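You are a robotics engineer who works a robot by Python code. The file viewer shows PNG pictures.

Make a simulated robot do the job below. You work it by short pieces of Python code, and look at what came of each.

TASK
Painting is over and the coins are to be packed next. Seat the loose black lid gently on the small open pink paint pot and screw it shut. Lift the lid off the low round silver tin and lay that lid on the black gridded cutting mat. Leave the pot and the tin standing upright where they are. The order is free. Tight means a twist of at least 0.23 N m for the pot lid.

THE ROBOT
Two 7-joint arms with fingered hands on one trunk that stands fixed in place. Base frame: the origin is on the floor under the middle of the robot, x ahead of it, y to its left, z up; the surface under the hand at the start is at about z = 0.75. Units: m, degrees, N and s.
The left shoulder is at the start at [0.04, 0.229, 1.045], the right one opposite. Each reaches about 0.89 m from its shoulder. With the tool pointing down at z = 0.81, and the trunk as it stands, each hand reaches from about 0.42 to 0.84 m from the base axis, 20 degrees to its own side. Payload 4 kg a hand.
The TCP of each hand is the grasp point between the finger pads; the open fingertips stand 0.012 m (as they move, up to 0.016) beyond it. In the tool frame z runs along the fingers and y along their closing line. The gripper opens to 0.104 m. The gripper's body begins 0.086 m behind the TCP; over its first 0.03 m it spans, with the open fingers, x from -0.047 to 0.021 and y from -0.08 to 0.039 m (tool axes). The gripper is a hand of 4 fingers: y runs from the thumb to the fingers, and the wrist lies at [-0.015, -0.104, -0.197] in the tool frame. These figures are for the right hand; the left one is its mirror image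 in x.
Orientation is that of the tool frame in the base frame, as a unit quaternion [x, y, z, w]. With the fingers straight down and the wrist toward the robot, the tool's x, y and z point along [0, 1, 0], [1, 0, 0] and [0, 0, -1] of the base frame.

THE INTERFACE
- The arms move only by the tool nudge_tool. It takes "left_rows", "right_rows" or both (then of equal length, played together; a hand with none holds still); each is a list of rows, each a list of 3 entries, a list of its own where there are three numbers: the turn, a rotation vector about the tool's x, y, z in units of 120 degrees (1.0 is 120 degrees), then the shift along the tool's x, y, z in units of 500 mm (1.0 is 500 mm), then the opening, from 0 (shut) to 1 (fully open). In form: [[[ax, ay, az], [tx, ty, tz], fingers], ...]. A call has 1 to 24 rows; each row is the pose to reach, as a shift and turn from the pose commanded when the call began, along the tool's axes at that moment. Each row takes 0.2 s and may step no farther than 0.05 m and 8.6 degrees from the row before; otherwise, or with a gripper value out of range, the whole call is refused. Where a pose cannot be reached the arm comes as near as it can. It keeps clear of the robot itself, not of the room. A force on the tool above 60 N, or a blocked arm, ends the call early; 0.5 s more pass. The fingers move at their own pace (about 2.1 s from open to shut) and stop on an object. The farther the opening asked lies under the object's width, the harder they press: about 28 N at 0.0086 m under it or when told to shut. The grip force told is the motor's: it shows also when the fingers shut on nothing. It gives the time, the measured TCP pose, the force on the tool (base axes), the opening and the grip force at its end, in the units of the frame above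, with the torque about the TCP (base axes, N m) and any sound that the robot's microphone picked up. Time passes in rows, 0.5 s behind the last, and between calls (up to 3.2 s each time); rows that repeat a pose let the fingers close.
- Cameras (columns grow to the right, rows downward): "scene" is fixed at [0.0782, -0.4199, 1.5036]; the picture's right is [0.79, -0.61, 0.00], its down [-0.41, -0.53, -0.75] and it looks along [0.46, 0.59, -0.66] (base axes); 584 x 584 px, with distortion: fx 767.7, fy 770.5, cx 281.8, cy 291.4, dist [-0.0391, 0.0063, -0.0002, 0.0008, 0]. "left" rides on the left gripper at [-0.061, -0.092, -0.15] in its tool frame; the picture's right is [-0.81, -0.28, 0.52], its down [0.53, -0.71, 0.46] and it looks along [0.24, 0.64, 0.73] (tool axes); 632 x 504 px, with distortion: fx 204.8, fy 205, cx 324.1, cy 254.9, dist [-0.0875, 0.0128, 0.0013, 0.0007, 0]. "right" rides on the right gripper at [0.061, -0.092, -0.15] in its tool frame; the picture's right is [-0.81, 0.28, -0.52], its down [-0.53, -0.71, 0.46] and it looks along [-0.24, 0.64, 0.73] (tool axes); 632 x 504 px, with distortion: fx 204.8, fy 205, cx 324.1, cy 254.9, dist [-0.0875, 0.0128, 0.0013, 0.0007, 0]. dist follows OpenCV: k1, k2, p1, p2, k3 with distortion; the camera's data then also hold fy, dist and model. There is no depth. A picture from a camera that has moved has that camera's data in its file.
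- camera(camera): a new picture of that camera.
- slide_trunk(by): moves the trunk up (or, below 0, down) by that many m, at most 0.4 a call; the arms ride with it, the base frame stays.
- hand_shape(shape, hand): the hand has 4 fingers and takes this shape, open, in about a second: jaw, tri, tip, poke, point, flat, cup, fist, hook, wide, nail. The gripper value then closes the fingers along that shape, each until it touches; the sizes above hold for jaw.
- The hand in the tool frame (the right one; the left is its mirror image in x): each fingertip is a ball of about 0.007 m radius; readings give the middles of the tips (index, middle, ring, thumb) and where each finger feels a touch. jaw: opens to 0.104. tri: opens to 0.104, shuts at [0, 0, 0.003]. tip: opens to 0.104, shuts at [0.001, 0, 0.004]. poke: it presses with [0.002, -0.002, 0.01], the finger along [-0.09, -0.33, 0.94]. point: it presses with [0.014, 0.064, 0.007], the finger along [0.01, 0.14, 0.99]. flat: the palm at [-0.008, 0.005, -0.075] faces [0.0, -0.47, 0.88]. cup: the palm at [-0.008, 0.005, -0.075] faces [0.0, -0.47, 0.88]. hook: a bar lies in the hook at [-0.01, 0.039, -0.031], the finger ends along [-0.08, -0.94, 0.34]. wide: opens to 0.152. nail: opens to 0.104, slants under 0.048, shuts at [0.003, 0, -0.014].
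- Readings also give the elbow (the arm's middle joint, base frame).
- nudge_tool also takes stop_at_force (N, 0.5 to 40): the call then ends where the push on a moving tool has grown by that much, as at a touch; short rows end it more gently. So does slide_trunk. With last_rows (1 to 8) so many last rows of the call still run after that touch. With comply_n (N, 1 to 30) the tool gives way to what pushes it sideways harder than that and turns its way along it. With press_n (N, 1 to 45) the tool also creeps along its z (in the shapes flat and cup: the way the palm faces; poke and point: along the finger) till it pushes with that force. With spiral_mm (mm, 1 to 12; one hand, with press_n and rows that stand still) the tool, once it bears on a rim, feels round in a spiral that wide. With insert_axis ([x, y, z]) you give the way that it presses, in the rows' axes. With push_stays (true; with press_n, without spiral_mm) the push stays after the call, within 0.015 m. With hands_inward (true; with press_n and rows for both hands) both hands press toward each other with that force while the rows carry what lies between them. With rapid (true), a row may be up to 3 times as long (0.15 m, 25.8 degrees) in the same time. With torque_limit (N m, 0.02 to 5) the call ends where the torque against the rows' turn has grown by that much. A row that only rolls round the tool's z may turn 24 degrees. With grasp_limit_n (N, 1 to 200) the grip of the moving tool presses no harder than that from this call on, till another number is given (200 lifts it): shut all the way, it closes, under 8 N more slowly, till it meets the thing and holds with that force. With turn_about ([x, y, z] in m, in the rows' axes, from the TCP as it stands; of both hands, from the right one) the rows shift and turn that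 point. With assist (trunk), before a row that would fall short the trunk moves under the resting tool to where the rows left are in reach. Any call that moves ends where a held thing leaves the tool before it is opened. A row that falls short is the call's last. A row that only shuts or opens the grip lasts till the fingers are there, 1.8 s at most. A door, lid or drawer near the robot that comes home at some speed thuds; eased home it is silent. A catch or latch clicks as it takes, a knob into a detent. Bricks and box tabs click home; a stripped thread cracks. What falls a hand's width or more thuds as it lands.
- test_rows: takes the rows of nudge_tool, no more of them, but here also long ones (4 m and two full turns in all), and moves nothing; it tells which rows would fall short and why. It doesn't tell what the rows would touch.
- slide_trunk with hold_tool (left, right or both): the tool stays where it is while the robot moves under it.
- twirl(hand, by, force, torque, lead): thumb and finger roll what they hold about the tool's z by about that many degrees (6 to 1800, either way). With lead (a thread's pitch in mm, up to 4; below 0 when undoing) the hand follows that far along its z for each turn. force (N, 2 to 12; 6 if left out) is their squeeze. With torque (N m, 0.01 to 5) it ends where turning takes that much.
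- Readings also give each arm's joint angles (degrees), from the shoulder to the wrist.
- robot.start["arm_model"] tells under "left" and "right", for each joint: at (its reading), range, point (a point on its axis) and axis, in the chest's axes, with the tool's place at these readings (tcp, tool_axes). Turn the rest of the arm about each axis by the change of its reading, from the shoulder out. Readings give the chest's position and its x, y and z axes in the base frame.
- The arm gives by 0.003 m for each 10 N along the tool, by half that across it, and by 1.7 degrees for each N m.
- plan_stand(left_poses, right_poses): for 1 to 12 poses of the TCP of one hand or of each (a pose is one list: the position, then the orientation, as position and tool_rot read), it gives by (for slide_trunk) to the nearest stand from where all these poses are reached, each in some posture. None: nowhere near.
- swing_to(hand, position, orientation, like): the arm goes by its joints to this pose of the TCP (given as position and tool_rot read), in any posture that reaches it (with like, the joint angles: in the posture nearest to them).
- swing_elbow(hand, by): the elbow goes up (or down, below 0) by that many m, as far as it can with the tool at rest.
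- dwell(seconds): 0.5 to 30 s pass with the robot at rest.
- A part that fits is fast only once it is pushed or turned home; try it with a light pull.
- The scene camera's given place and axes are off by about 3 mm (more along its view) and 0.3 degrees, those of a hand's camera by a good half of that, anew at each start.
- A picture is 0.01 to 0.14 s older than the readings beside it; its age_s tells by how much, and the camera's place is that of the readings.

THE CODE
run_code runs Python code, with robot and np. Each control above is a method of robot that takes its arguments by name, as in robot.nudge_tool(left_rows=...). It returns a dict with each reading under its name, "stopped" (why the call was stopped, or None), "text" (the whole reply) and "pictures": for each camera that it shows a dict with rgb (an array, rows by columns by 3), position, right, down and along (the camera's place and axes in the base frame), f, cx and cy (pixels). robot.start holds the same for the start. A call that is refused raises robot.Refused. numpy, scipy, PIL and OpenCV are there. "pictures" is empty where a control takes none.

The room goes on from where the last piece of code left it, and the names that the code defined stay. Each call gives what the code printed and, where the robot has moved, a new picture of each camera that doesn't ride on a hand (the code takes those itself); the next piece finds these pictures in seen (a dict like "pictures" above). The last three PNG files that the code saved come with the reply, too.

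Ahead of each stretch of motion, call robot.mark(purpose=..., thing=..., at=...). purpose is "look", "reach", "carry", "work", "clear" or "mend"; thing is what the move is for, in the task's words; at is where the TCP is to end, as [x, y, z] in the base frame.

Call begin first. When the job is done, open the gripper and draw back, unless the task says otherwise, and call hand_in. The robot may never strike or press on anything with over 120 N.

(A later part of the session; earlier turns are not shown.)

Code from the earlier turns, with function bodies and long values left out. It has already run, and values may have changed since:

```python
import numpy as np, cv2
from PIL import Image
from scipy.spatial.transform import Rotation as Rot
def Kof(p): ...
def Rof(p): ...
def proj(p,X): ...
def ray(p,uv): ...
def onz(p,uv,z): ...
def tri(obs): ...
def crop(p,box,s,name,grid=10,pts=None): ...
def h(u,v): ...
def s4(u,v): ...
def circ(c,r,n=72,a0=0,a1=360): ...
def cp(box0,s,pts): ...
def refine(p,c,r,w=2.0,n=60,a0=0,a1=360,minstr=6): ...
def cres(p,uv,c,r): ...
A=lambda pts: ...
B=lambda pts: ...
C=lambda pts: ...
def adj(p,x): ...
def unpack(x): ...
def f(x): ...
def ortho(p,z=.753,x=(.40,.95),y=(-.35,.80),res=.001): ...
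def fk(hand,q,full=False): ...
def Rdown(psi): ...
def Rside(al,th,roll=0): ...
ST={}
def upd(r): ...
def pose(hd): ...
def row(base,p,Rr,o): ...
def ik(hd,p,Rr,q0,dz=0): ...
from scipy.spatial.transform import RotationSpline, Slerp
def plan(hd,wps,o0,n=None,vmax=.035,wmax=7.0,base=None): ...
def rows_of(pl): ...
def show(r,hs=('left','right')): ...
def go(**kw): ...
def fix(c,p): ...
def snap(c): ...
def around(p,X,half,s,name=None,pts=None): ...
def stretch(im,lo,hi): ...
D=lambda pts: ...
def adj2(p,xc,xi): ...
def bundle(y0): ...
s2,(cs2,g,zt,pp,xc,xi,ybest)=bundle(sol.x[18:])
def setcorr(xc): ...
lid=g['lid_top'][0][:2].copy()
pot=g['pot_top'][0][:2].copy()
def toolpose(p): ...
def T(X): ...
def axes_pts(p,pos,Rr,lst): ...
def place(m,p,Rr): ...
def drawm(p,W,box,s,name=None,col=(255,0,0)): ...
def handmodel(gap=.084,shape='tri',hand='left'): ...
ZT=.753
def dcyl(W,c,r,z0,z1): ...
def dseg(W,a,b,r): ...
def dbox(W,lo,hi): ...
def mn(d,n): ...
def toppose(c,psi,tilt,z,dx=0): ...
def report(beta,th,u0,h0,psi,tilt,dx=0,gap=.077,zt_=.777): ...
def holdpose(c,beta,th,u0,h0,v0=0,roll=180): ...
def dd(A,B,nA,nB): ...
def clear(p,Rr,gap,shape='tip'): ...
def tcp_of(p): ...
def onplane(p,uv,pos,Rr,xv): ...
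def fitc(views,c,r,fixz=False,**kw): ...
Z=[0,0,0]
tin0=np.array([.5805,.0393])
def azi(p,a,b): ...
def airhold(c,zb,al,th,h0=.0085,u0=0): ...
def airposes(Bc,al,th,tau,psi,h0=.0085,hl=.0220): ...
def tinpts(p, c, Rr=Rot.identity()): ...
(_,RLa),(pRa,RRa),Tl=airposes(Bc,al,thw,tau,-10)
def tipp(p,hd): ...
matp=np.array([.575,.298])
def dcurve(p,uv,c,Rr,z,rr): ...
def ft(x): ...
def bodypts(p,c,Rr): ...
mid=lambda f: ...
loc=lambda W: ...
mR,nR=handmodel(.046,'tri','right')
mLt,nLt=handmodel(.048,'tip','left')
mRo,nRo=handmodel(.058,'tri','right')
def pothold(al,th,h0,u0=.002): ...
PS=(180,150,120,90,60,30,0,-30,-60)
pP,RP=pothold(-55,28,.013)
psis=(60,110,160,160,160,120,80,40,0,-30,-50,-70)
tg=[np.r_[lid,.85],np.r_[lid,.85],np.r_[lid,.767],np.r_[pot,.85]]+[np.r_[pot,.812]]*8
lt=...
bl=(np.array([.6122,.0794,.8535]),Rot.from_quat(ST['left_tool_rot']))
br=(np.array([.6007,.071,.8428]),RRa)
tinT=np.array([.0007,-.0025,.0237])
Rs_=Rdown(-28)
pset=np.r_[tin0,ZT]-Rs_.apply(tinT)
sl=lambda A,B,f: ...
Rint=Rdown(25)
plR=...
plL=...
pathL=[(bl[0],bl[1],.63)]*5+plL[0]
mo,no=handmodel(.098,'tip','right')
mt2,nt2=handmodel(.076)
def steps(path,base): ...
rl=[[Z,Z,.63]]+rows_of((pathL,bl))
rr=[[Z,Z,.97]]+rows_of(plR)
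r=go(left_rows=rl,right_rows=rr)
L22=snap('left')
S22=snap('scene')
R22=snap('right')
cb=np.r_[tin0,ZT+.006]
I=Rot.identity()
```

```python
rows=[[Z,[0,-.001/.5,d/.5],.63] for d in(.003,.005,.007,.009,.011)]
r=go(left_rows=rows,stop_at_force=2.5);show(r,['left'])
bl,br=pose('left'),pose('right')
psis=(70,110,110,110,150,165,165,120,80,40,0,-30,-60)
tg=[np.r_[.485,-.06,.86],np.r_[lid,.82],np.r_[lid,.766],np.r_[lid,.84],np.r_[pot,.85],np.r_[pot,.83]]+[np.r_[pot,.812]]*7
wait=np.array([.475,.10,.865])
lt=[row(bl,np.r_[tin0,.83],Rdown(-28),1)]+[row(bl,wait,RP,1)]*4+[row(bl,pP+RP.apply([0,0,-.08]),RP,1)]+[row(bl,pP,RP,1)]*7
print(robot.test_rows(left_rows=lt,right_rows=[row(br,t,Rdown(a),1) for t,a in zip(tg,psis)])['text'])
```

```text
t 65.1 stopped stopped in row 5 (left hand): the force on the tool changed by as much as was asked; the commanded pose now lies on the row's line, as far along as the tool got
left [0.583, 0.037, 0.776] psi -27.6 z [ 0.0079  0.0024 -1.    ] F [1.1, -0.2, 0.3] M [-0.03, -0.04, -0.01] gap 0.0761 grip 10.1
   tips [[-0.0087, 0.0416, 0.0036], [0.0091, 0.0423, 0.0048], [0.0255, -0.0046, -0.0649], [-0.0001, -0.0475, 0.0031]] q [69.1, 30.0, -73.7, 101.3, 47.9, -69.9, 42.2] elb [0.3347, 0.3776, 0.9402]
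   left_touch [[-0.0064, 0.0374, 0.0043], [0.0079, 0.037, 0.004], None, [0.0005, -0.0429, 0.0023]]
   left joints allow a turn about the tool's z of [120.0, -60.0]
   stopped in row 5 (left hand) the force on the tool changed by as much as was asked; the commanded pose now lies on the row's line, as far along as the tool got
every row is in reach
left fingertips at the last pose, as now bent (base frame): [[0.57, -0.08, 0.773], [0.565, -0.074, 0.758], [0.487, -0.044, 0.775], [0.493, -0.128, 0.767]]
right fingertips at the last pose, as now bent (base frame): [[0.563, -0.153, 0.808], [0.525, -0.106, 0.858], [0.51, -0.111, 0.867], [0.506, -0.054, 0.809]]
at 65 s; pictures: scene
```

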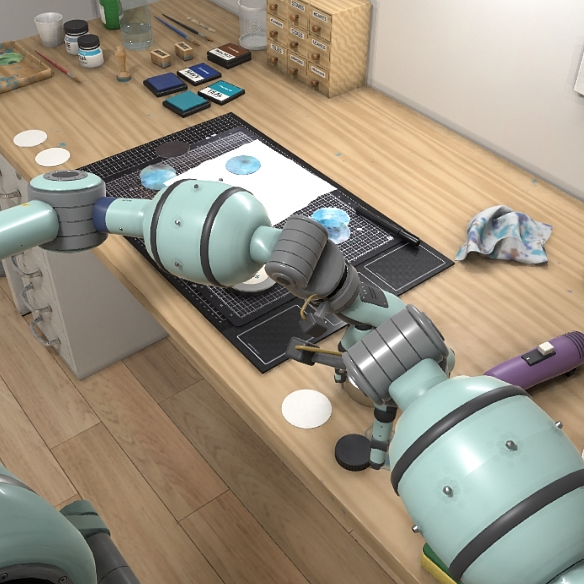

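```python
robot.mark(purpose='clear',thing='open silver tin',at=[.583,.037,.82])
r=go(left_rows=[[Z,Z,.85],[Z,Z,.95]]);show(r,['left'])
Rb=Rdown(110)
robot.mark(purpose='reach',thing='loose black lid',at=[float(lid[0]),float(lid[1]),.766])
r=upd(robot.hand_shape(shape='tri',hand='right'));show(r,['right'])
bl=(np.array([.583,.037,.776]),Rot.from_quat(ST['left_tool_rot']));br=(np.array([.4860,-.0858,.875]),Rdown(25))
wait=np.array([.495,.125,.85])
N=16
plL=plan('left',[(bl[0]+[0,.002,.04],sl(bl[1],RP,.08),1),(np.array([.545,.10,.86]),sl(bl[1],RP,.5),.9),(wait,RP,.8)],.95,n=N,base=bl,vmax=.02)
plR=plan('right',[(np.array([.485,-.06,.86]),Rdown(75),.8),(np.r_[lid,.805],Rb,.68)],1,n=N,base=br,vmax=.02)
for (a,Ra,oa),(b_,Rb_,ob) in zip(plL[0],plR[0]):
    m1,n1=handmodel(oa*.102);m2,n2=handmodel(ob*.102,'tri','right');W=place(m1,a,Ra);H=place(m2,b_,Rb_)
    print(a,b_,'Ltin',mn(dcyl(W,tin0,.041,ZT,.781),n1),'Lmatlid',mn(dcyl(W,matp,.043,ZT,.771),n1),'Rpot',mn(dcyl(H,pot,.026,ZT,.808),n2),'hands',dd(H,W,n2,n1))
print(steps(plL[0],bl),steps(plR[0],br))
print(robot.test_rows(left_rows=rows_of(plL),right_rows=rows_of(plR))['text'].split('\n')[0])
```

```text
t 67.3 stopped None
left [0.583, 0.0369, 0.7757] psi -27.7 z [ 0.0079  0.0024 -1.    ] F [-0.2, -0.2, 0.3] M [-0.04, 0.02, 0.0] gap 0.0981 grip 0.1
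   tips [[-0.0084, 0.0556, 0.0036], [0.0081, 0.056, 0.0043], [0.0254, -0.0076, -0.0548], [-0.0004, -0.0572, 0.0016]] q [69.1, 30.0, -73.7, 101.3, 47.9, -69.9, 42.2] elb [0.3347, 0.3776, 0.9402]
   left_mean force [0.01, -0.13, 0.37]
   right_mean force [-0.04, -0.13, -0.05]
   left joints allow a turn about the tool's z of [120.0, -60.0]
t 68.3 stopped None
right [0.4861, -0.0865, 0.8763] psi 25.1 z [-0.0011 -0.0017 -1.    ] F [0.0, -0.2, -0.1] M [0.03, 0.01, 0.0] gap 0.101 grip 0.1
   tips [[0.0087, 0.057, 0.0034], [-0.0093, 0.0544, 0.0043], [-0.0247, -0.0079, -0.0555], [0.0003, -0.0588, 0.0017]] q [84.0, 44.1, -76.8, 126.0, 60.3, -78.9, 56.8] elb [0.3068, -0.4457, 1.025]
[0.583  0.0371 0.783 ] [ 0.4859 -0.0851  0.875 ] Ltin (4.9, 'th0') Lmatlid (189.1, 'th0') Rpot (56.8, 'md0') hands (67.9, 'ix2', 'cam')
[0.583  0.0376 0.7994] [ 0.4857 -0.0834  0.8747] Ltin (12.3, 'th0') Lmatlid (191.3, 'th0') Rpot (57.6, 'md0') hands (66.9, 'ix2', 'cam')
[0.583  0.039  0.8158] [ 0.4855 -0.0809  0.8739] Ltin (25.7, 'th0') Lmatlid (194.4, 'th0') Rpot (58.8, 'md0') hands (68.4, 'ix2', 'cam')
[0.5808 0.0445 0.8278] [ 0.4853 -0.0781  0.8726] Ltin (35.9, 'th0') Lmatlid (195.0, 'rg0') Rpot (60.5, 'md0') hands (77.7, 'ix2', 'cam')
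[0.5749 0.056  0.839 ] [ 0.4852 -0.075   0.8708] Ltin (48.2, 'th0') Lmatlid (186.0, 'rg0') Rpot (62.4, 'md0') hands (86.7, 'ix0', 'th1')
[0.5666 0.0706 0.8486] [ 0.4851 -0.0717  0.8687] Ltin (61.5, 'th0') Lmatlid (175.4, 'rg0') Rpot (64.7, 'md0') hands (92.2, 'ix0', 'th0')
[0.5574 0.0852 0.8557] [ 0.485  -0.0681  0.8663] Ltin (70.2, 'md0') Lmatlid (165.1, 'rg1') Rpot (66.8, 'th0') hands (95.7, 'ix0', 'th0')
[0.5485 0.0967 0.8596] [ 0.485  -0.0644  0.8635] Ltin (76.3, 'md0') Lmatlid (154.9, 'rg1') Rpot (61.0, 'th0') hands (96.3, 'ix0', 'th0')
[0.5409 0.1032 0.86  ] [ 0.485  -0.0606  0.8605] Ltin (79.0, 'md0') Lmatlid (146.7, 'rg1') Rpot (55.2, 'th0') hands (93.7, 'ix0', 'th0')
[0.5334 0.1089 0.8599] [ 0.485  -0.0565  0.8561] Ltin (81.8, 'md0') Lmatlid (139.8, 'rg1') Rpot (48.5, 'th0') hands (90.6, 'ix0', 'th0')
[0.5259 0.1141 0.8594] [ 0.4852 -0.0519  0.849 ] Ltin (84.9, 'md0') Lmatlid (133.9, 'rg1') Rpot (39.8, 'th0') hands (84.8, 'md1', 'th0')
[0.5181 0.1186 0.8583] [ 0.4854 -0.0469  0.8396] Ltin (88.0, 'md0') Lmatlid (129.4, 'rg1') Rpot (29.9, 'th0') hands (77.9, 'md1', 'th0')
[0.5103 0.1221 0.8565] [ 0.4856 -0.0416  0.8286] Ltin (90.8, 'md0') Lmatlid (124.6, 'md1') Rpot (20.1, 'th0') hands (70.3, 'md1', 'th0')
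[0.5023 0.1243 0.8537] [ 0.4859 -0.036   0.8165] Ltin (92.8, 'md0') Lmatlid (117.4, 'md1') Rpot (13.8, 'th0') hands (63.1, 'md1', 'th0')
[0.4968 0.125  0.851 ] [ 0.4861 -0.0321  0.8079] Ltin (93.6, 'md0') Lmatlid (112.9, 'md1') Rpot (13.6, 'th0') hands (58.7, 'md1', 'th0')
[0.495 0.125 0.85 ] [ 0.4862 -0.0307  0.805 ] Ltin (93.7, 'md0') Lmatlid (111.6, 'md1') Rpot (13.7, 'th0') hands (57.4, 'md1', 'th0')
(np.float64(0.019333967416129832), np.float64(6.65285786284604)) (np.float64(0.013354532780732382), np.float64(6.071578550431527))
every row is in reach
at 68 s; pictures: scene
```

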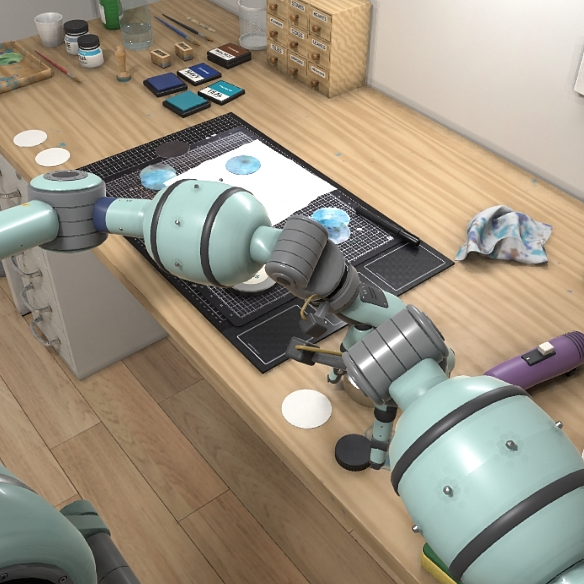

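```python
Rb=Rdown(95)
plR=plan('right',[(np.array([.485,-.052,.855]),Rdown(72),.8),(np.r_[lid,.79],Rb,.66)],1,n=N,base=br,vmax=.02)
print(min(mn(dcyl(place(handmodel(o*.102,'tri','right')[0],p,Rr),pot,.026,ZT,.808),handmodel(o*.102,'tri','right')[1])[0] for p,Rr,o in plR[0]))
r=go(left_rows=rows_of(plL),right_rows=rows_of(plR));show(r)
L23=snap('left');S23=snap('scene');R23=snap('right')
print(tcp_of(L23)[0],tcp_of(R23)[0])
gp=lambda p:[(proj(p,circ(*g[k])),(0,255,0)) for k in('lid_top','lid_bot','pot_top','pot_bot','disc')]
crop(S23,(280,330,480,520),5,'a.png',pts=gp(S23));around(L23,np.r_[.51,-.03,.78],110,4,'b.png',pts=gp(L23));around(R23,np.r_[lid,.76],110,5,'c.png',pts=gp(R23));
```

```text
19.8
t 72.0 stopped None
left [0.4942, 0.1259, 0.8503] psi 35.0 z [ 0.5051 -0.7239 -0.47  ] F [0.1, -0.3, 0.6] M [-0.01, -0.05, -0.01] gap 0.0847 grip 0.0
   tips [[-0.0082, 0.0479, 0.0035], [0.0092, 0.0495, 0.0035], [0.0254, -0.0076, -0.0548], [0.0, -0.0501, 0.0026]] q [24.6, 51.5, -42.7, 141.7, 3.7, -66.7, 128.2] elb [0.1553, 0.4819, 0.8449]
right [0.4869, -0.0328, 0.7909] psi 95.0 z [-0.0021  0.0019 -1.    ] F [-0.6, 0.4, 0.0] M [0.0, 0.06, 0.01] gap 0.0698 grip 0.0
   tips [[0.0087, 0.042, 0.0039], [-0.0085, 0.0404, 0.0037], [-0.025, -0.0058, -0.0546], [-0.0001, -0.0413, 0.0033]] q [73.7, 34.8, -76.3, 100.3, 97.6, -64.9, -35.5] elb [0.3304, -0.4036, 0.9643]
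   left joints allow a turn about the tool's z of [340.0, -80.0]
   right joints allow a turn about the tool's z of [190.0, -140.0]
[0.496  0.1229 0.8496] [ 0.4861 -0.0324  0.7888]
at 72 s; pictures: scene, a.png, b.png, c.png
```

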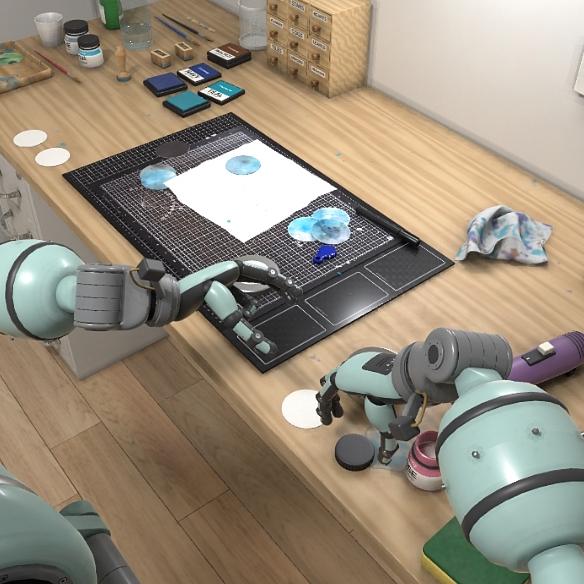

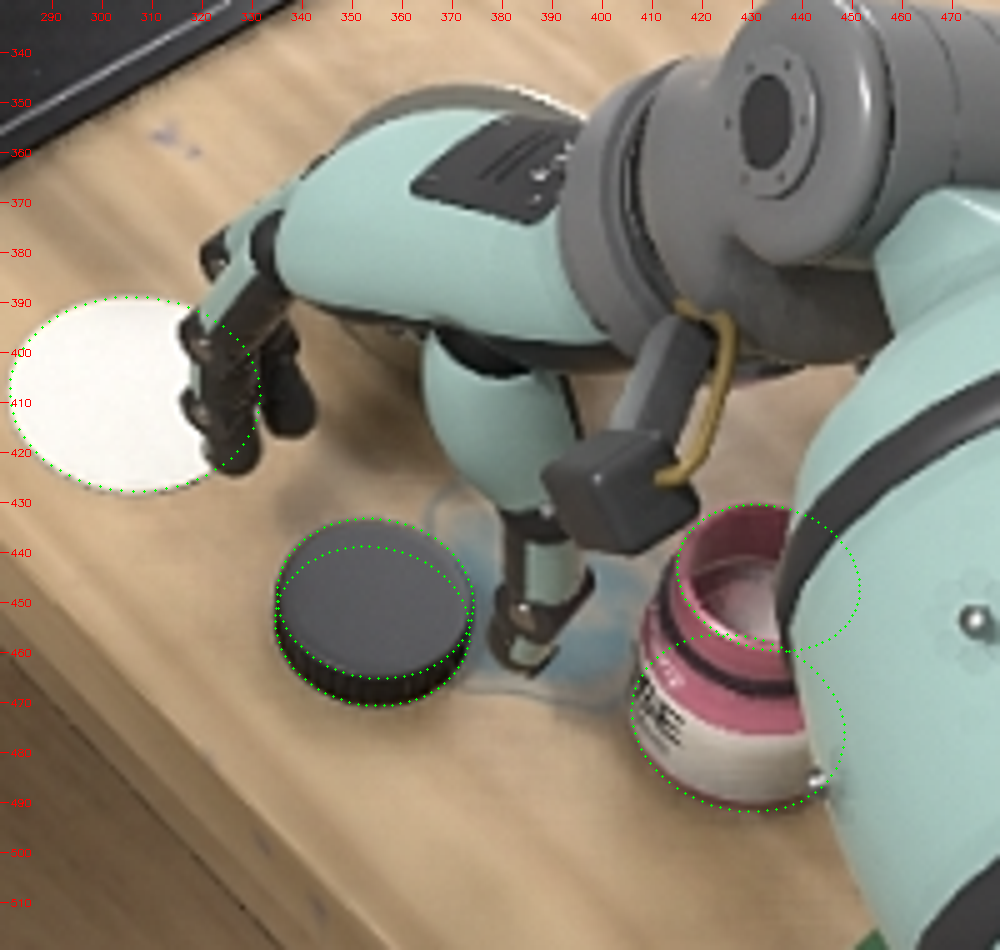

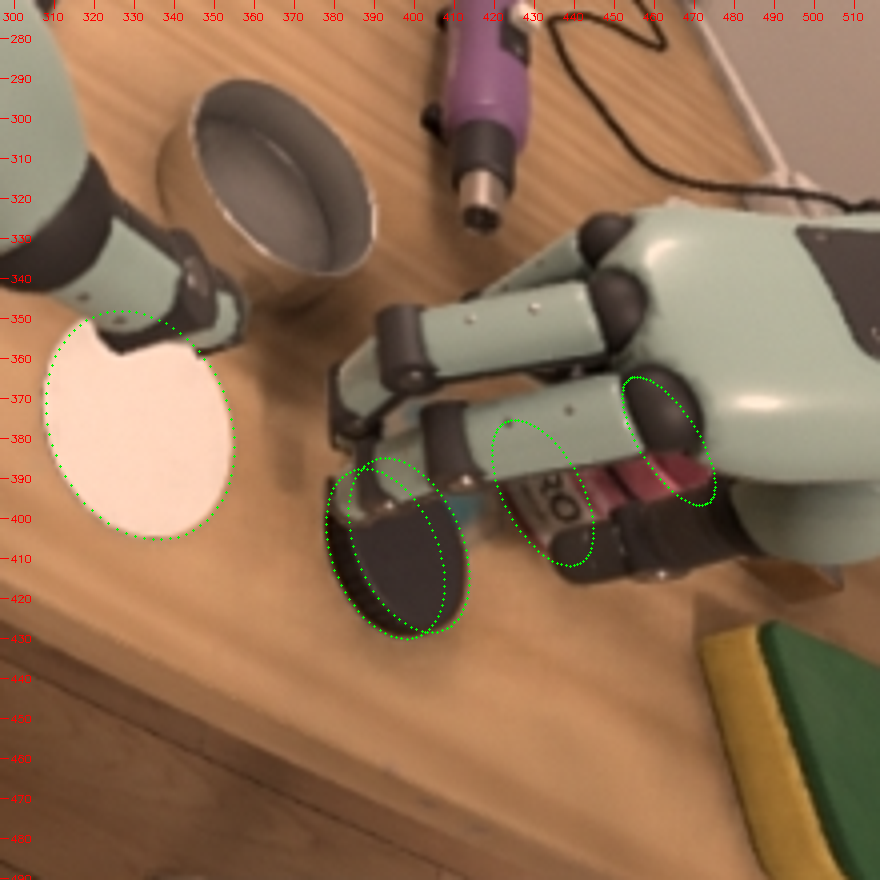

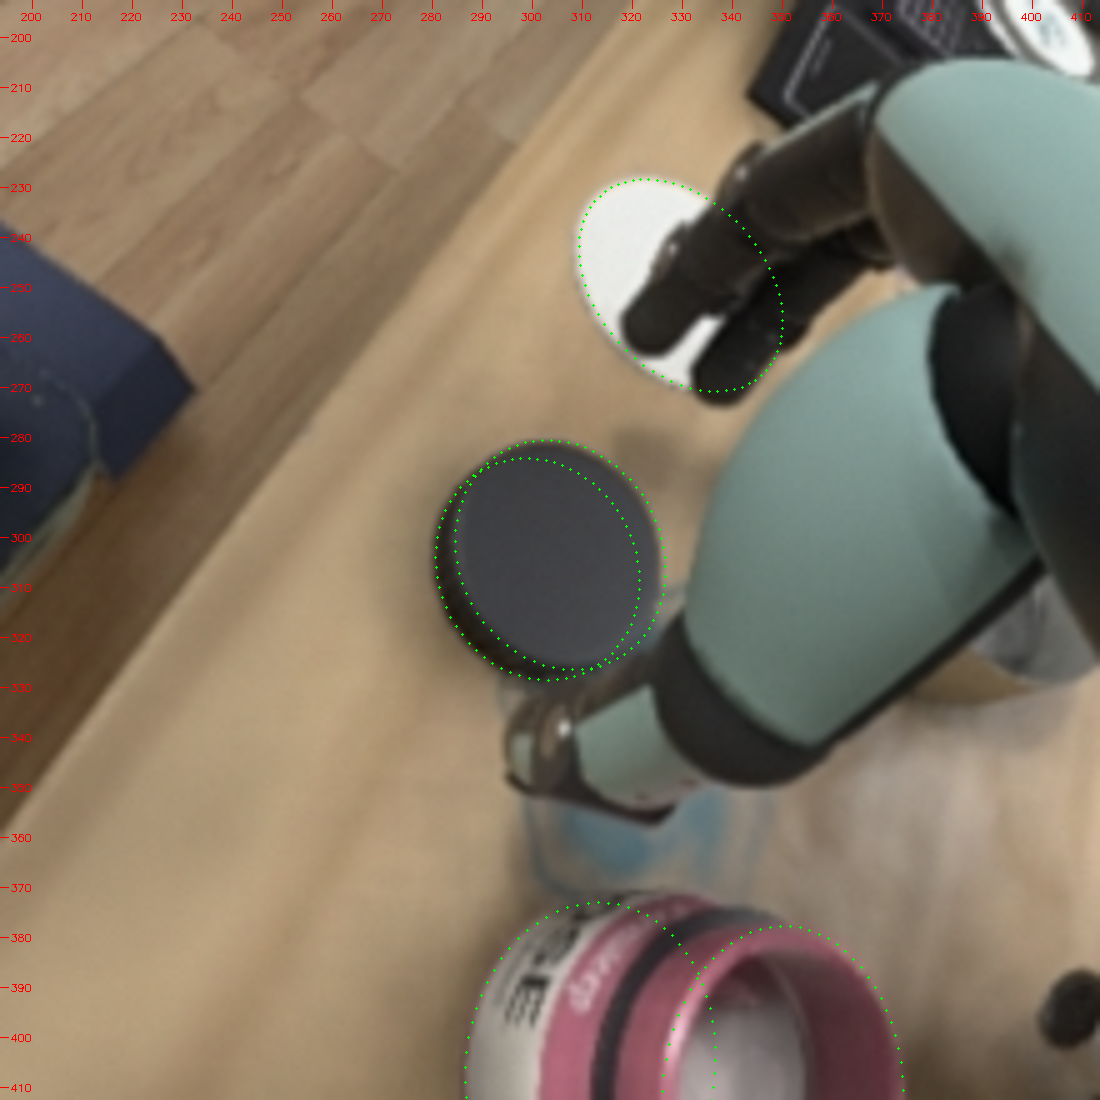

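```python
br=(np.array([.4865,-.0326,.7900]),Rb)
tgt=np.r_[lid+[-.0002,.0008],.7632]
path=[(br[0]+(tgt-br[0])*np.array([min(1,f*1.6)]*2+[f]),Rb,o) for f,o in((.2,.64),(.4,.62),(.6,.6),(.78,.58),(.9,.58),(1,.58))]
r=go(right_rows=rows_of((path,br)),stop_at_force=2.5);show(r,['right'])
L24=snap('left');S24=snap('scene');R24=snap('right')
print(tcp_of(R24)[0])
around(S24,np.r_[lid,.76],50,9,'a.png',pts=gp(S24));around(L24,np.r_[lid,.76],60,8,'b.png',pts=gp(L24));around(R24,np.r_[lid,.76],70,7,'c.png',pts=gp(R24));
```

```text
t 73.8 stopped None
right [0.4867, -0.03, 0.764] psi 95.0 z [ 0.  0. -1.] F [0.0, 0.7, 0.9] M [0.03, 0.02, 0.02] gap 0.0595 grip 0.1
   tips [[0.0089, 0.0367, 0.0039], [-0.0091, 0.0381, 0.0041], [-0.0245, -0.0066, -0.0557], [0.0001, -0.0395, 0.003]] q [71.1, 34.5, -77.2, 99.4, 95.6, -63.1, -36.8] elb [0.3274, -0.401, 0.9514]
   right joints allow a turn about the tool's z of [190.0, -140.0]
[ 0.4845 -0.0306  0.7617]
at 74 s; pictures: scene, a.png, b.png, c.png
```

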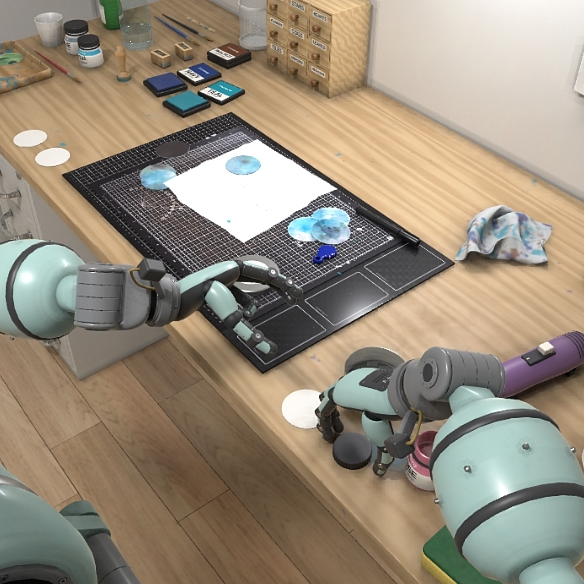

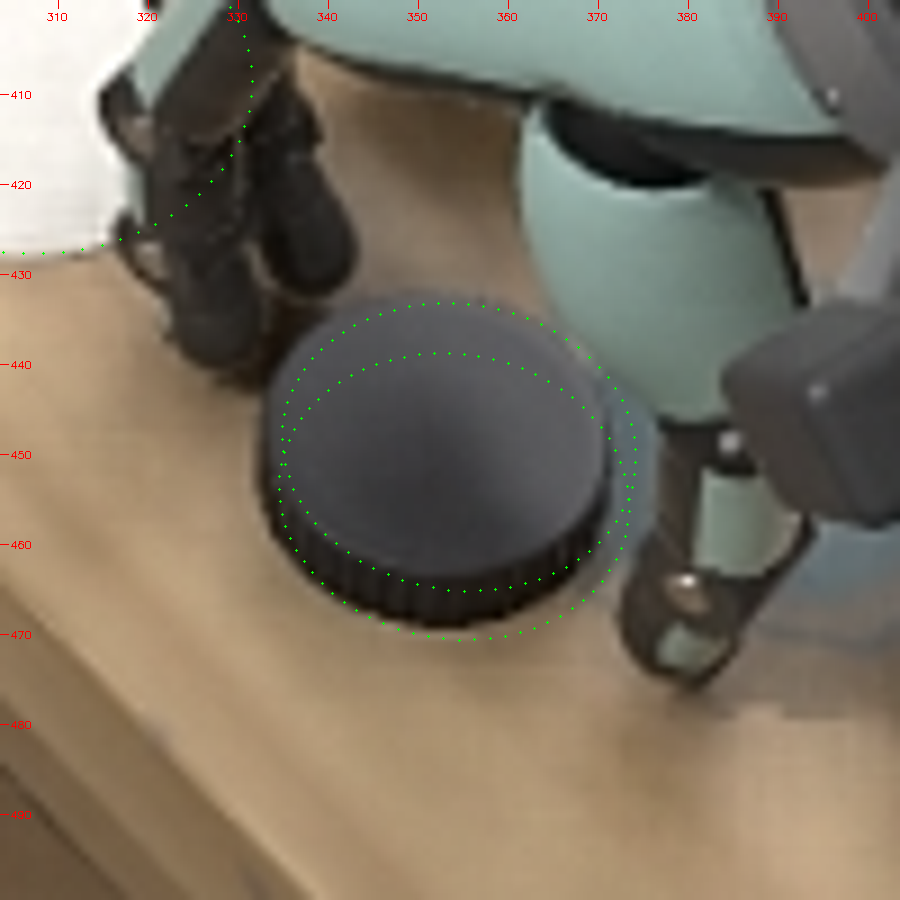

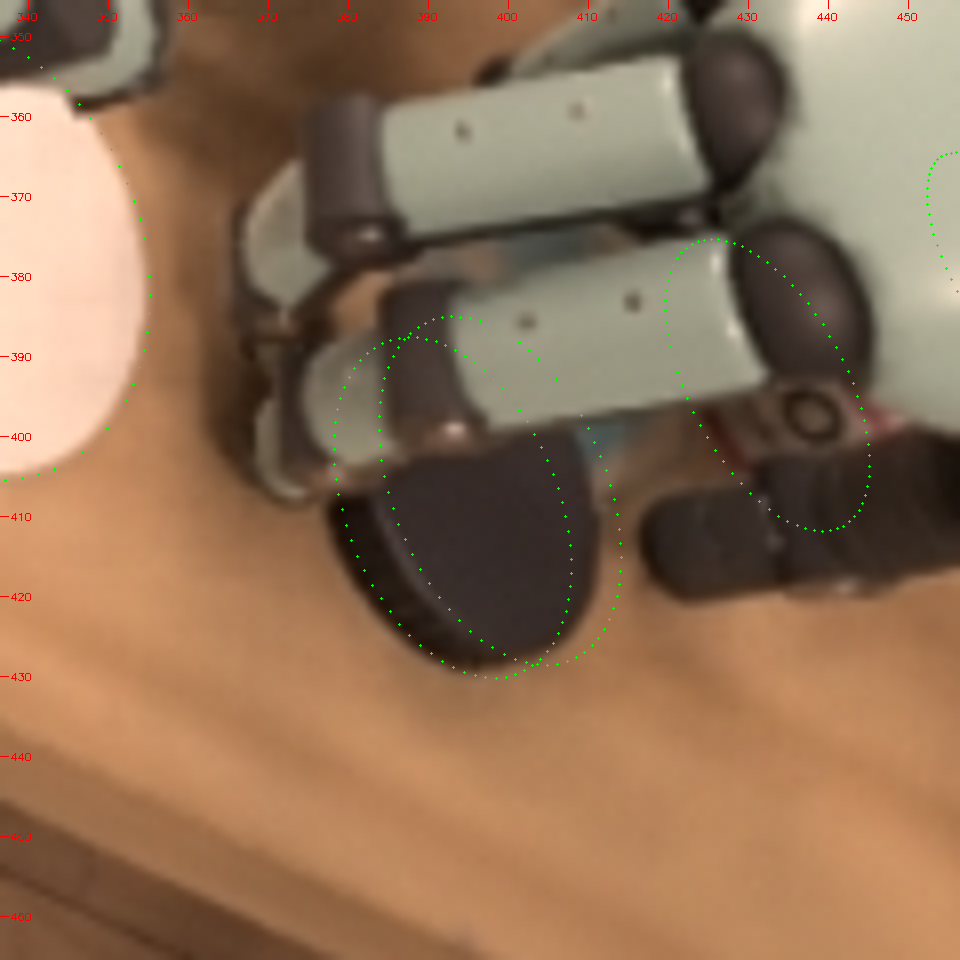

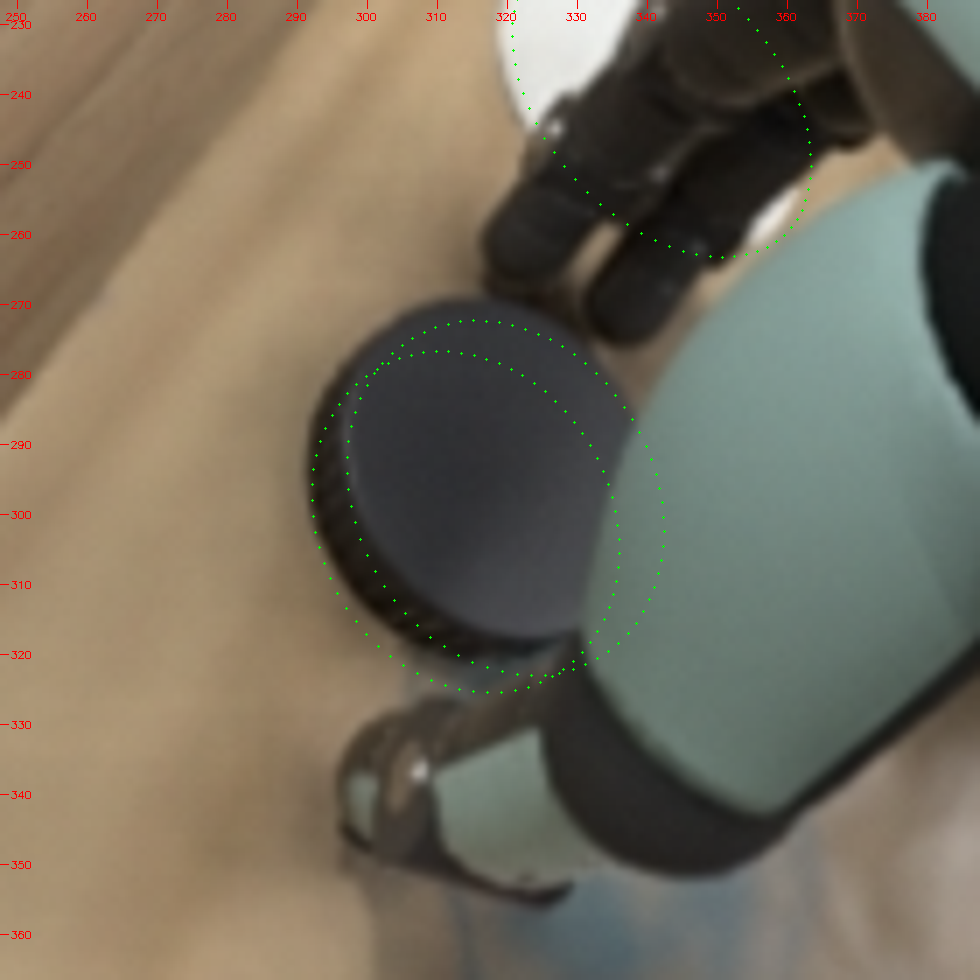

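```python
d=Rb.inv().apply([-.0005,.0025,.0003])/.5;d=[float(v) for v in d]
r=go(right_rows=[[Z,d,.58],[Z,d,.3],[Z,d,.3]],grasp_limit_n=12);show(r,['right'])
L25=snap('left');S25=snap('scene');R25=snap('right')
print(tcp_of(R25)[0])
around(S25,np.r_[lid,.76],50,9,'a.png',pts=gp(S25));around(L25,np.r_[lid,.76],60,8,'b.png',pts=gp(L25));around(R25,np.r_[lid,.76],70,7,'c.png',pts=gp(R25));
```

```text
t 75.4 stopped None
right [0.4846, -0.0272, 0.7645] psi 95.0 z [-0.0001  0.002  -1.    ] F [-0.6, 0.5, -0.3] M [-0.03, -0.02, 0.02] gap 0.0391 grip 12.4
   tips [[0.0084, 0.0268, 0.0041], [-0.0084, 0.0259, 0.0024], [-0.0248, -0.0061, -0.0622], [0.0, -0.0283, 0.0023]] q [71.2, 34.1, -77.3, 99.4, 95.4, -63.0, -36.4] elb [0.3282, -0.3967, 0.954]
   left_mean force [-0.33, 0.2, -0.26]
   right_mean force [0.02, -0.29, 0.06]
   right_touch [[0.0089, 0.0228, 0.0043], [-0.0081, 0.0218, 0.0034], None, [0.0001, -0.0227, 0.0028]]
   right joints allow a turn about the tool's z of [190.0, -140.0]
[ 0.4845 -0.0278  0.7618]
at 75 s; pictures: scene, a.png, b.png, c.png
```

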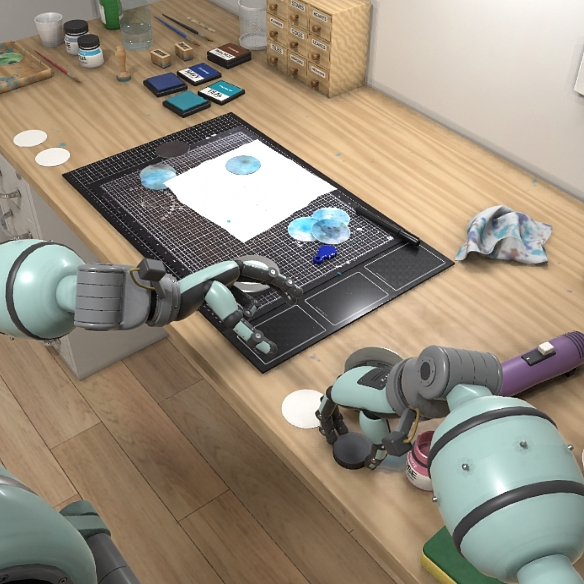

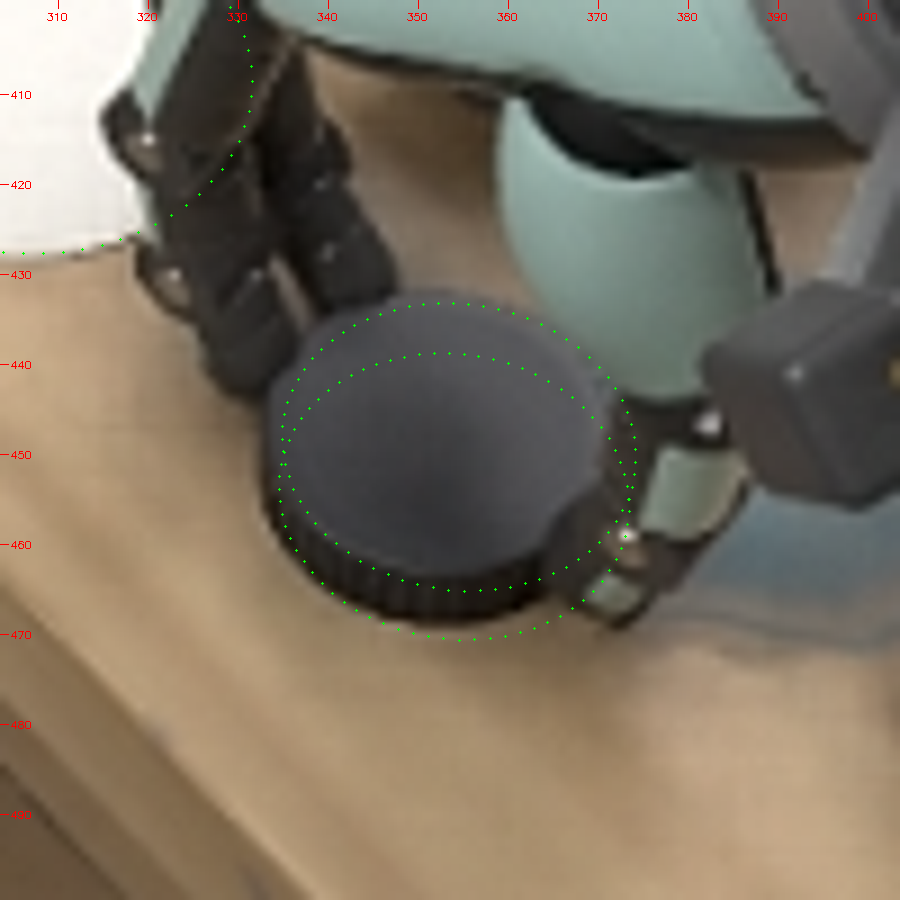

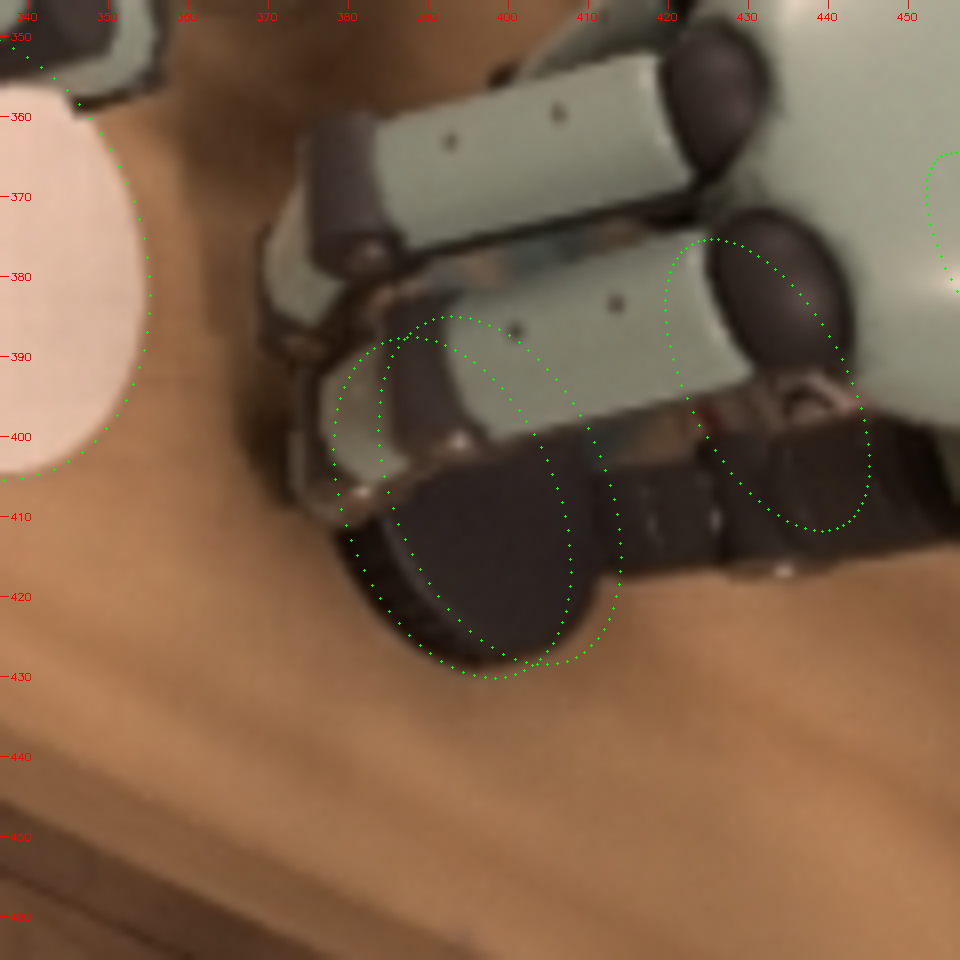

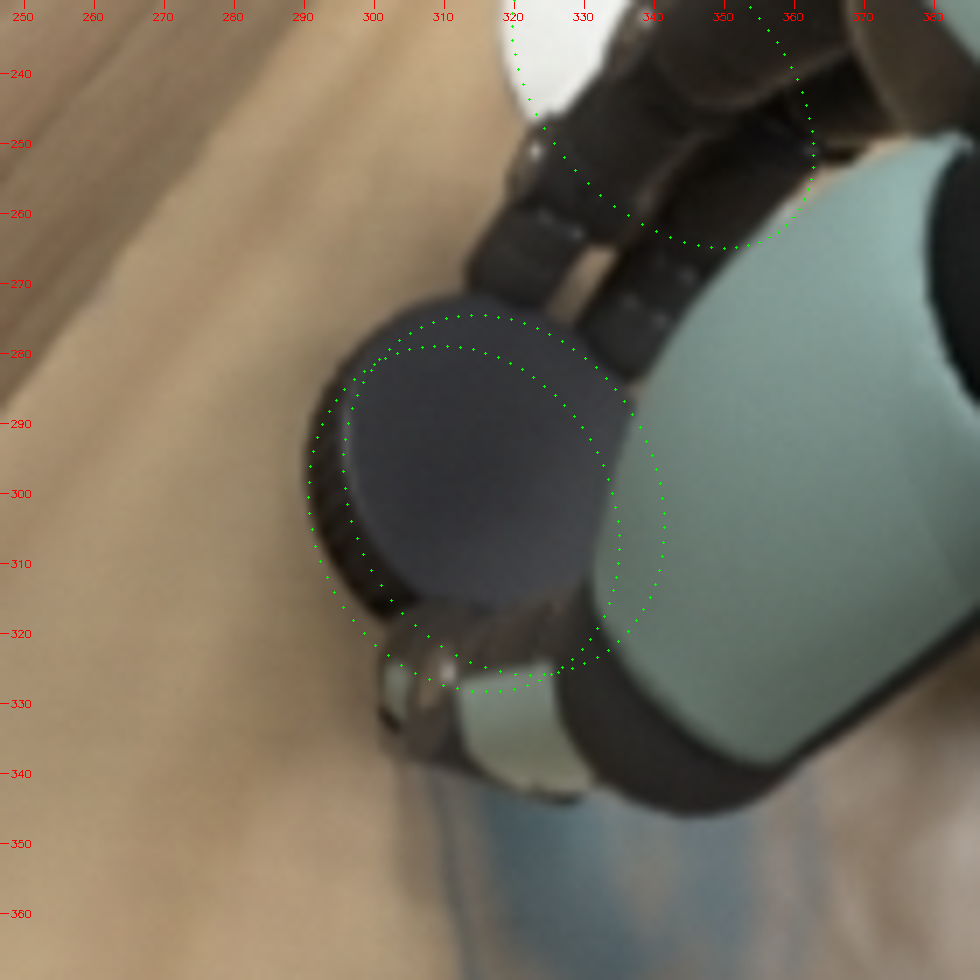

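```python
pP,RP=pothold(-55,28,.0135,u0=.002)
robot.mark(purpose='reach',thing='small pink paint pot, to hold it',at=[float(v) for v in pP])
r=upd(robot.hand_shape(shape='tip',hand='left'));show(r,['left'])
bl=(np.array([.4950,.1248,.850]),RP);br=(np.array([.4850,-.0275,.7638]),Rb)
PS0=160;lidT=np.array([0,.0004,.0107])
pAb=np.r_[pot,.8077+.012]-Rdown(PS0).apply(lidT)
N=16
plR=plan('right',[(br[0]+[.001,-.001,.045],Rdown(104),.3),(np.array([.505,-.058,.842]),Rdown(130),.3),(pAb,Rdown(PS0),.3)],.3,n=N,base=br,vmax=.016)
preL=pP+RP.apply([0,0,-.045])+[0,0,.003]
plL=plan('left',[(np.array([.478,.02,.83]),RP,.85),(preL,RP,.75)],1,n=11,base=bl,vmax=.02)
pathL=[(bl[0],bl[1],1)]*5+plL[0]
for (a,Ra,oa),(b_,Rb_,ob) in zip(pathL,plR[0]):
    m1,n1=handmodel(oa*.102,'tip');W=place(m1,a,Ra);H=place(mR,b_,Rb_);lw=np.c_[b_+Rb_.apply(lidT+circ([0,0,0],.0233)),np.zeros(72)]
    print(a,b_,'Ltin',mn(dcyl(W,tin0,.041,ZT,.781),n1),'Ltab',mn(dbox(W,[.428,-1,.7],[1,1,ZT]),n1),'Lpot',mn(dcyl(W,pot,.026,ZT,.808),n1)[0],'Rpot',mn(dcyl(H,pot,.026,ZT,.808),nR),'lid',round(dcyl(lw,pot,.026,ZT,.808).min()*1000,1),'hands',dd(H,W,nR,n1))
print(steps(pathL,bl),steps(plR[0],br))
print(robot.test_rows(left_rows=rows_of((pathL,bl)),right_rows=rows_of(plR))['text'].split('\n')[0])
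```

```text
t 76.3 stopped None
left [0.4944, 0.1259, 0.8503] psi 35.2 z [ 0.5072 -0.7217 -0.4711] F [0.1, -0.9, -0.3] M [0.0, 0.01, 0.0] gap 0.0991 grip 0.1
   tips [[-0.0004, 0.0552, 0.0027], [0.0085, -0.0042, -0.0431], [0.0254, -0.0076, -0.0548], [0.0003, -0.0597, 0.0004]] q [24.6, 51.5, -42.7, 141.6, 3.8, -66.7, 128.1] elb [0.1553, 0.4819, 0.8449]
   right_touch [[0.0079, 0.0216, 0.0038], [-0.0084, 0.0217, 0.0028], None, [0.0004, -0.0222, 0.0033]]
[0.495  0.1248 0.85  ] [ 0.485  -0.0275  0.7684] Ltin (97.5, 'ix0') Ltab (84.8, 'rg1') Lpot 182.8 Rpot (26.3, 'th1') lid 42.4 hands (70.5, 'md2', 'th0')
[0.495  0.1248 0.85  ] [ 0.4851 -0.0276  0.7793] Ltin (97.5, 'ix0') Ltab (84.8, 'rg1') Lpot 182.8 Rpot (25.4, 'th1') lid 42.3 hands (65.7, 'md1', 'th0')
[0.495  0.1248 0.85  ] [ 0.4854 -0.0279  0.7922] Ltin (97.5, 'ix0') Ltab (84.8, 'rg1') Lpot 182.8 Rpot (24.5, 'th0') lid 42.0 hands (61.3, 'md1', 'th0')
[0.495  0.1248 0.85  ] [ 0.4857 -0.0282  0.8035] Ltin (97.5, 'ix0') Ltab (84.8, 'rg1') Lpot 182.8 Rpot (25.8, 'th0') lid 41.4 hands (59.3, 'md1', 'th0')
[0.495  0.1248 0.85  ] [ 0.4865 -0.0291  0.8129] Ltin (97.5, 'ix0') Ltab (84.8, 'rg1') Lpot 182.8 Rpot (26.2, 'th0') lid 40.3 hands (59.3, 'md1', 'th0')
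[0.4922 0.1174 0.8493] [ 0.4891 -0.0331  0.8224] Ltin (92.3, 'ix0') Ltab (84.1, 'rg1') Lpot 177.3 Rpot (23.6, 'th0') lid 35.7 hands (58.7, 'md1', 'th0')
[0.4867 0.0995 0.8471] [ 0.4932 -0.0396  0.8311] Ltin (80.8, 'ix0') Ltab (81.9, 'rg1') Lpot 164.0 Rpot (21.4, 'th0') lid 30.5 hands (55.8, 'md1', 'th0')
[0.4819 0.0769 0.8434] [ 0.4982 -0.0475  0.838 ] Ltin (67.7, 'ix0') Ltab (78.2, 'rg1') Lpot 146.8 Rpot (21.9, 'th0') lid 26.8 hands (53.1, 'md1', 'th0')
[0.4793 0.0547 0.8387] [ 0.5033 -0.0554  0.8417] Ltin (57.0, 'ix0') Ltab (73.6, 'rg1') Lpot 129.8 Rpot (23.7, 'th0') lid 24.7 hands (50.6, 'md1', 'th0')
[0.4781 0.0331 0.8335] [ 0.508  -0.0626  0.842 ] Ltin (48.8, 'ix0') Ltab (68.3, 'rg1') Lpot 113.1 Rpot (24.0, 'th0') lid 23.3 hands (47.4, 'md0', 'th0')
[0.4783 0.012  0.8277] [ 0.513  -0.0702  0.8417] Ltin (42.8, 'ix0') Ltab (62.5, 'rg1') Lpot 97.3 Rpot (23.7, 'th0') lid 23.0 hands (46.1, 'md0', 'th0')
[ 0.4819 -0.0086  0.8205] [ 0.5183 -0.0782  0.8408] Ltin (37.4, 'ix0') Ltab (55.4, 'rg1') Lpot 80.5 Rpot (22.8, 'th0') lid 22.1 hands (44.4, 'ix0', 'th0')
[ 0.4888 -0.0288  0.812 ] [ 0.5239 -0.0867  0.8387] Ltin (34.1, 'ix0') Ltab (46.9, 'rg1') Lpot 62.9 Rpot (20.7, 'th0') lid 20.0 hands (41.1, 'ix0', 'th0')
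[ 0.4985 -0.0484  0.8024] [ 0.5299 -0.0956  0.8352] Ltin (35.6, 'ix0') Ltab (37.3, 'rg1') Lpot 44.7 Rpot (17.2, 'th0') lid 16.5 hands (37.7, 'ix0', 'th0')
[ 0.5063 -0.0615  0.7954] [ 0.5341 -0.1019  0.8318] Ltin (37.4, 'ix0') Ltab (30.2, 'rg1') Lpot 31.7 Rpot (13.3, 'ix0') lid 13.1 hands (35.6, 'ix0', 'th0')
[ 0.5091 -0.0658  0.793 ] [ 0.5355 -0.104   0.8304] Ltin (38.4, 'ix0') Ltab (27.8, 'rg1') Lpot 27.7 Rpot (11.6, 'md0') lid 11.7 hands (35.0, 'ix0', 'th0')
(np.float64(0.023900650001797974), np.float64(0.0)) (np.float64(0.012944794660939188), np.float64(5.407182597121988))
every row is in reach
at 76 s; pictures: scene
```

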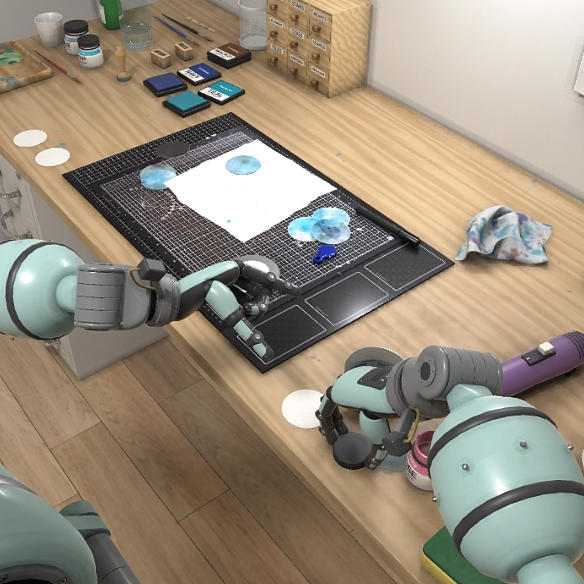

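```python
pathL=[(p,Rr,1 if i<5 else .78) for i,(p,Rr,o) in enumerate(pathL)]
robot.mark(purpose='carry',thing='black lid onto the pink paint pot',at=[float(pot[0]),float(pot[1]),.815])
r=go(left_rows=rows_of((pathL,bl)),right_rows=rows_of(plR));show(r);print(preL,pAb)
L26=snap('left');S26=snap('scene');R26=snap('right')
print(tcp_of(L26)[0],tcp_of(R26)[0])
pR,RR=pose('right')
def lp(p,pR,RR): return [(proj(p,pR+RR.apply(lidT+circ([0,0,z],.0232))),(255,255,0)) for z in(0,-.0107)]+[(proj(p,circ(*g[k])),(0,255,0)) for k in('pot_top','pot_bot')]
around(S26,np.r_[pot,.8],60,8,'a.png',pts=lp(S26,pR,RR));around(L26,np.r_[pot,.8],80,6,'b.png',pts=lp(L26,pR,RR));around(R26,np.r_[pot,.81],60,8,'c.png',pts=lp(R26,pR,RR));
```

```text
t 79.9 stopped None
left [0.5076, -0.0661, 0.7936] psi 35.1 z [ 0.5071 -0.7236 -0.4682] F [0.1, 0.5, 0.0] M [0.01, -0.03, -0.02] gap 0.0802 grip 0.1
   tips [[0.0001, 0.0476, 0.0036], [0.0089, -0.0034, -0.0475], [0.0254, -0.0076, -0.0548], [0.0004, -0.0472, 0.003]] q [29.4, 16.8, -61.6, 121.6, -19.3, -76.7, 126.2] elb [0.2183, 0.3007, 0.7584]
right [0.5361, -0.1021, 0.8305] psi 160.0 z [-0.001  -0.0056 -1.    ] F [0.3, 0.6, 0.2] M [0.04, 0.0, -0.02] gap 0.0388 grip 12.3
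   tips [[0.0084, 0.0268, 0.0041], [-0.0087, 0.0269, 0.0044], [-0.0253, -0.0041, -0.0662], [0.0, -0.0283, 0.0023]] q [84.5, 19.4, -80.7, 62.8, 115.8, -109.4, -110.1] elb [0.3711, -0.3159, 1.0157]
   right_touch [[0.0082, 0.0226, 0.004], [-0.0075, 0.0219, 0.0036], None, [0.0, -0.0211, 0.0025]]
   left joints allow a turn about the tool's z of [90.0, -50.0]
   right joints allow a turn about the tool's z of [270.0, -60.0]
[ 0.5091 -0.0658  0.793 ] [ 0.5355 -0.104   0.8304]
[ 0.5092 -0.0667  0.7916] [ 0.5361 -0.1045  0.8278]
at 80 s; pictures: scene, a.png, b.png, c.png
```

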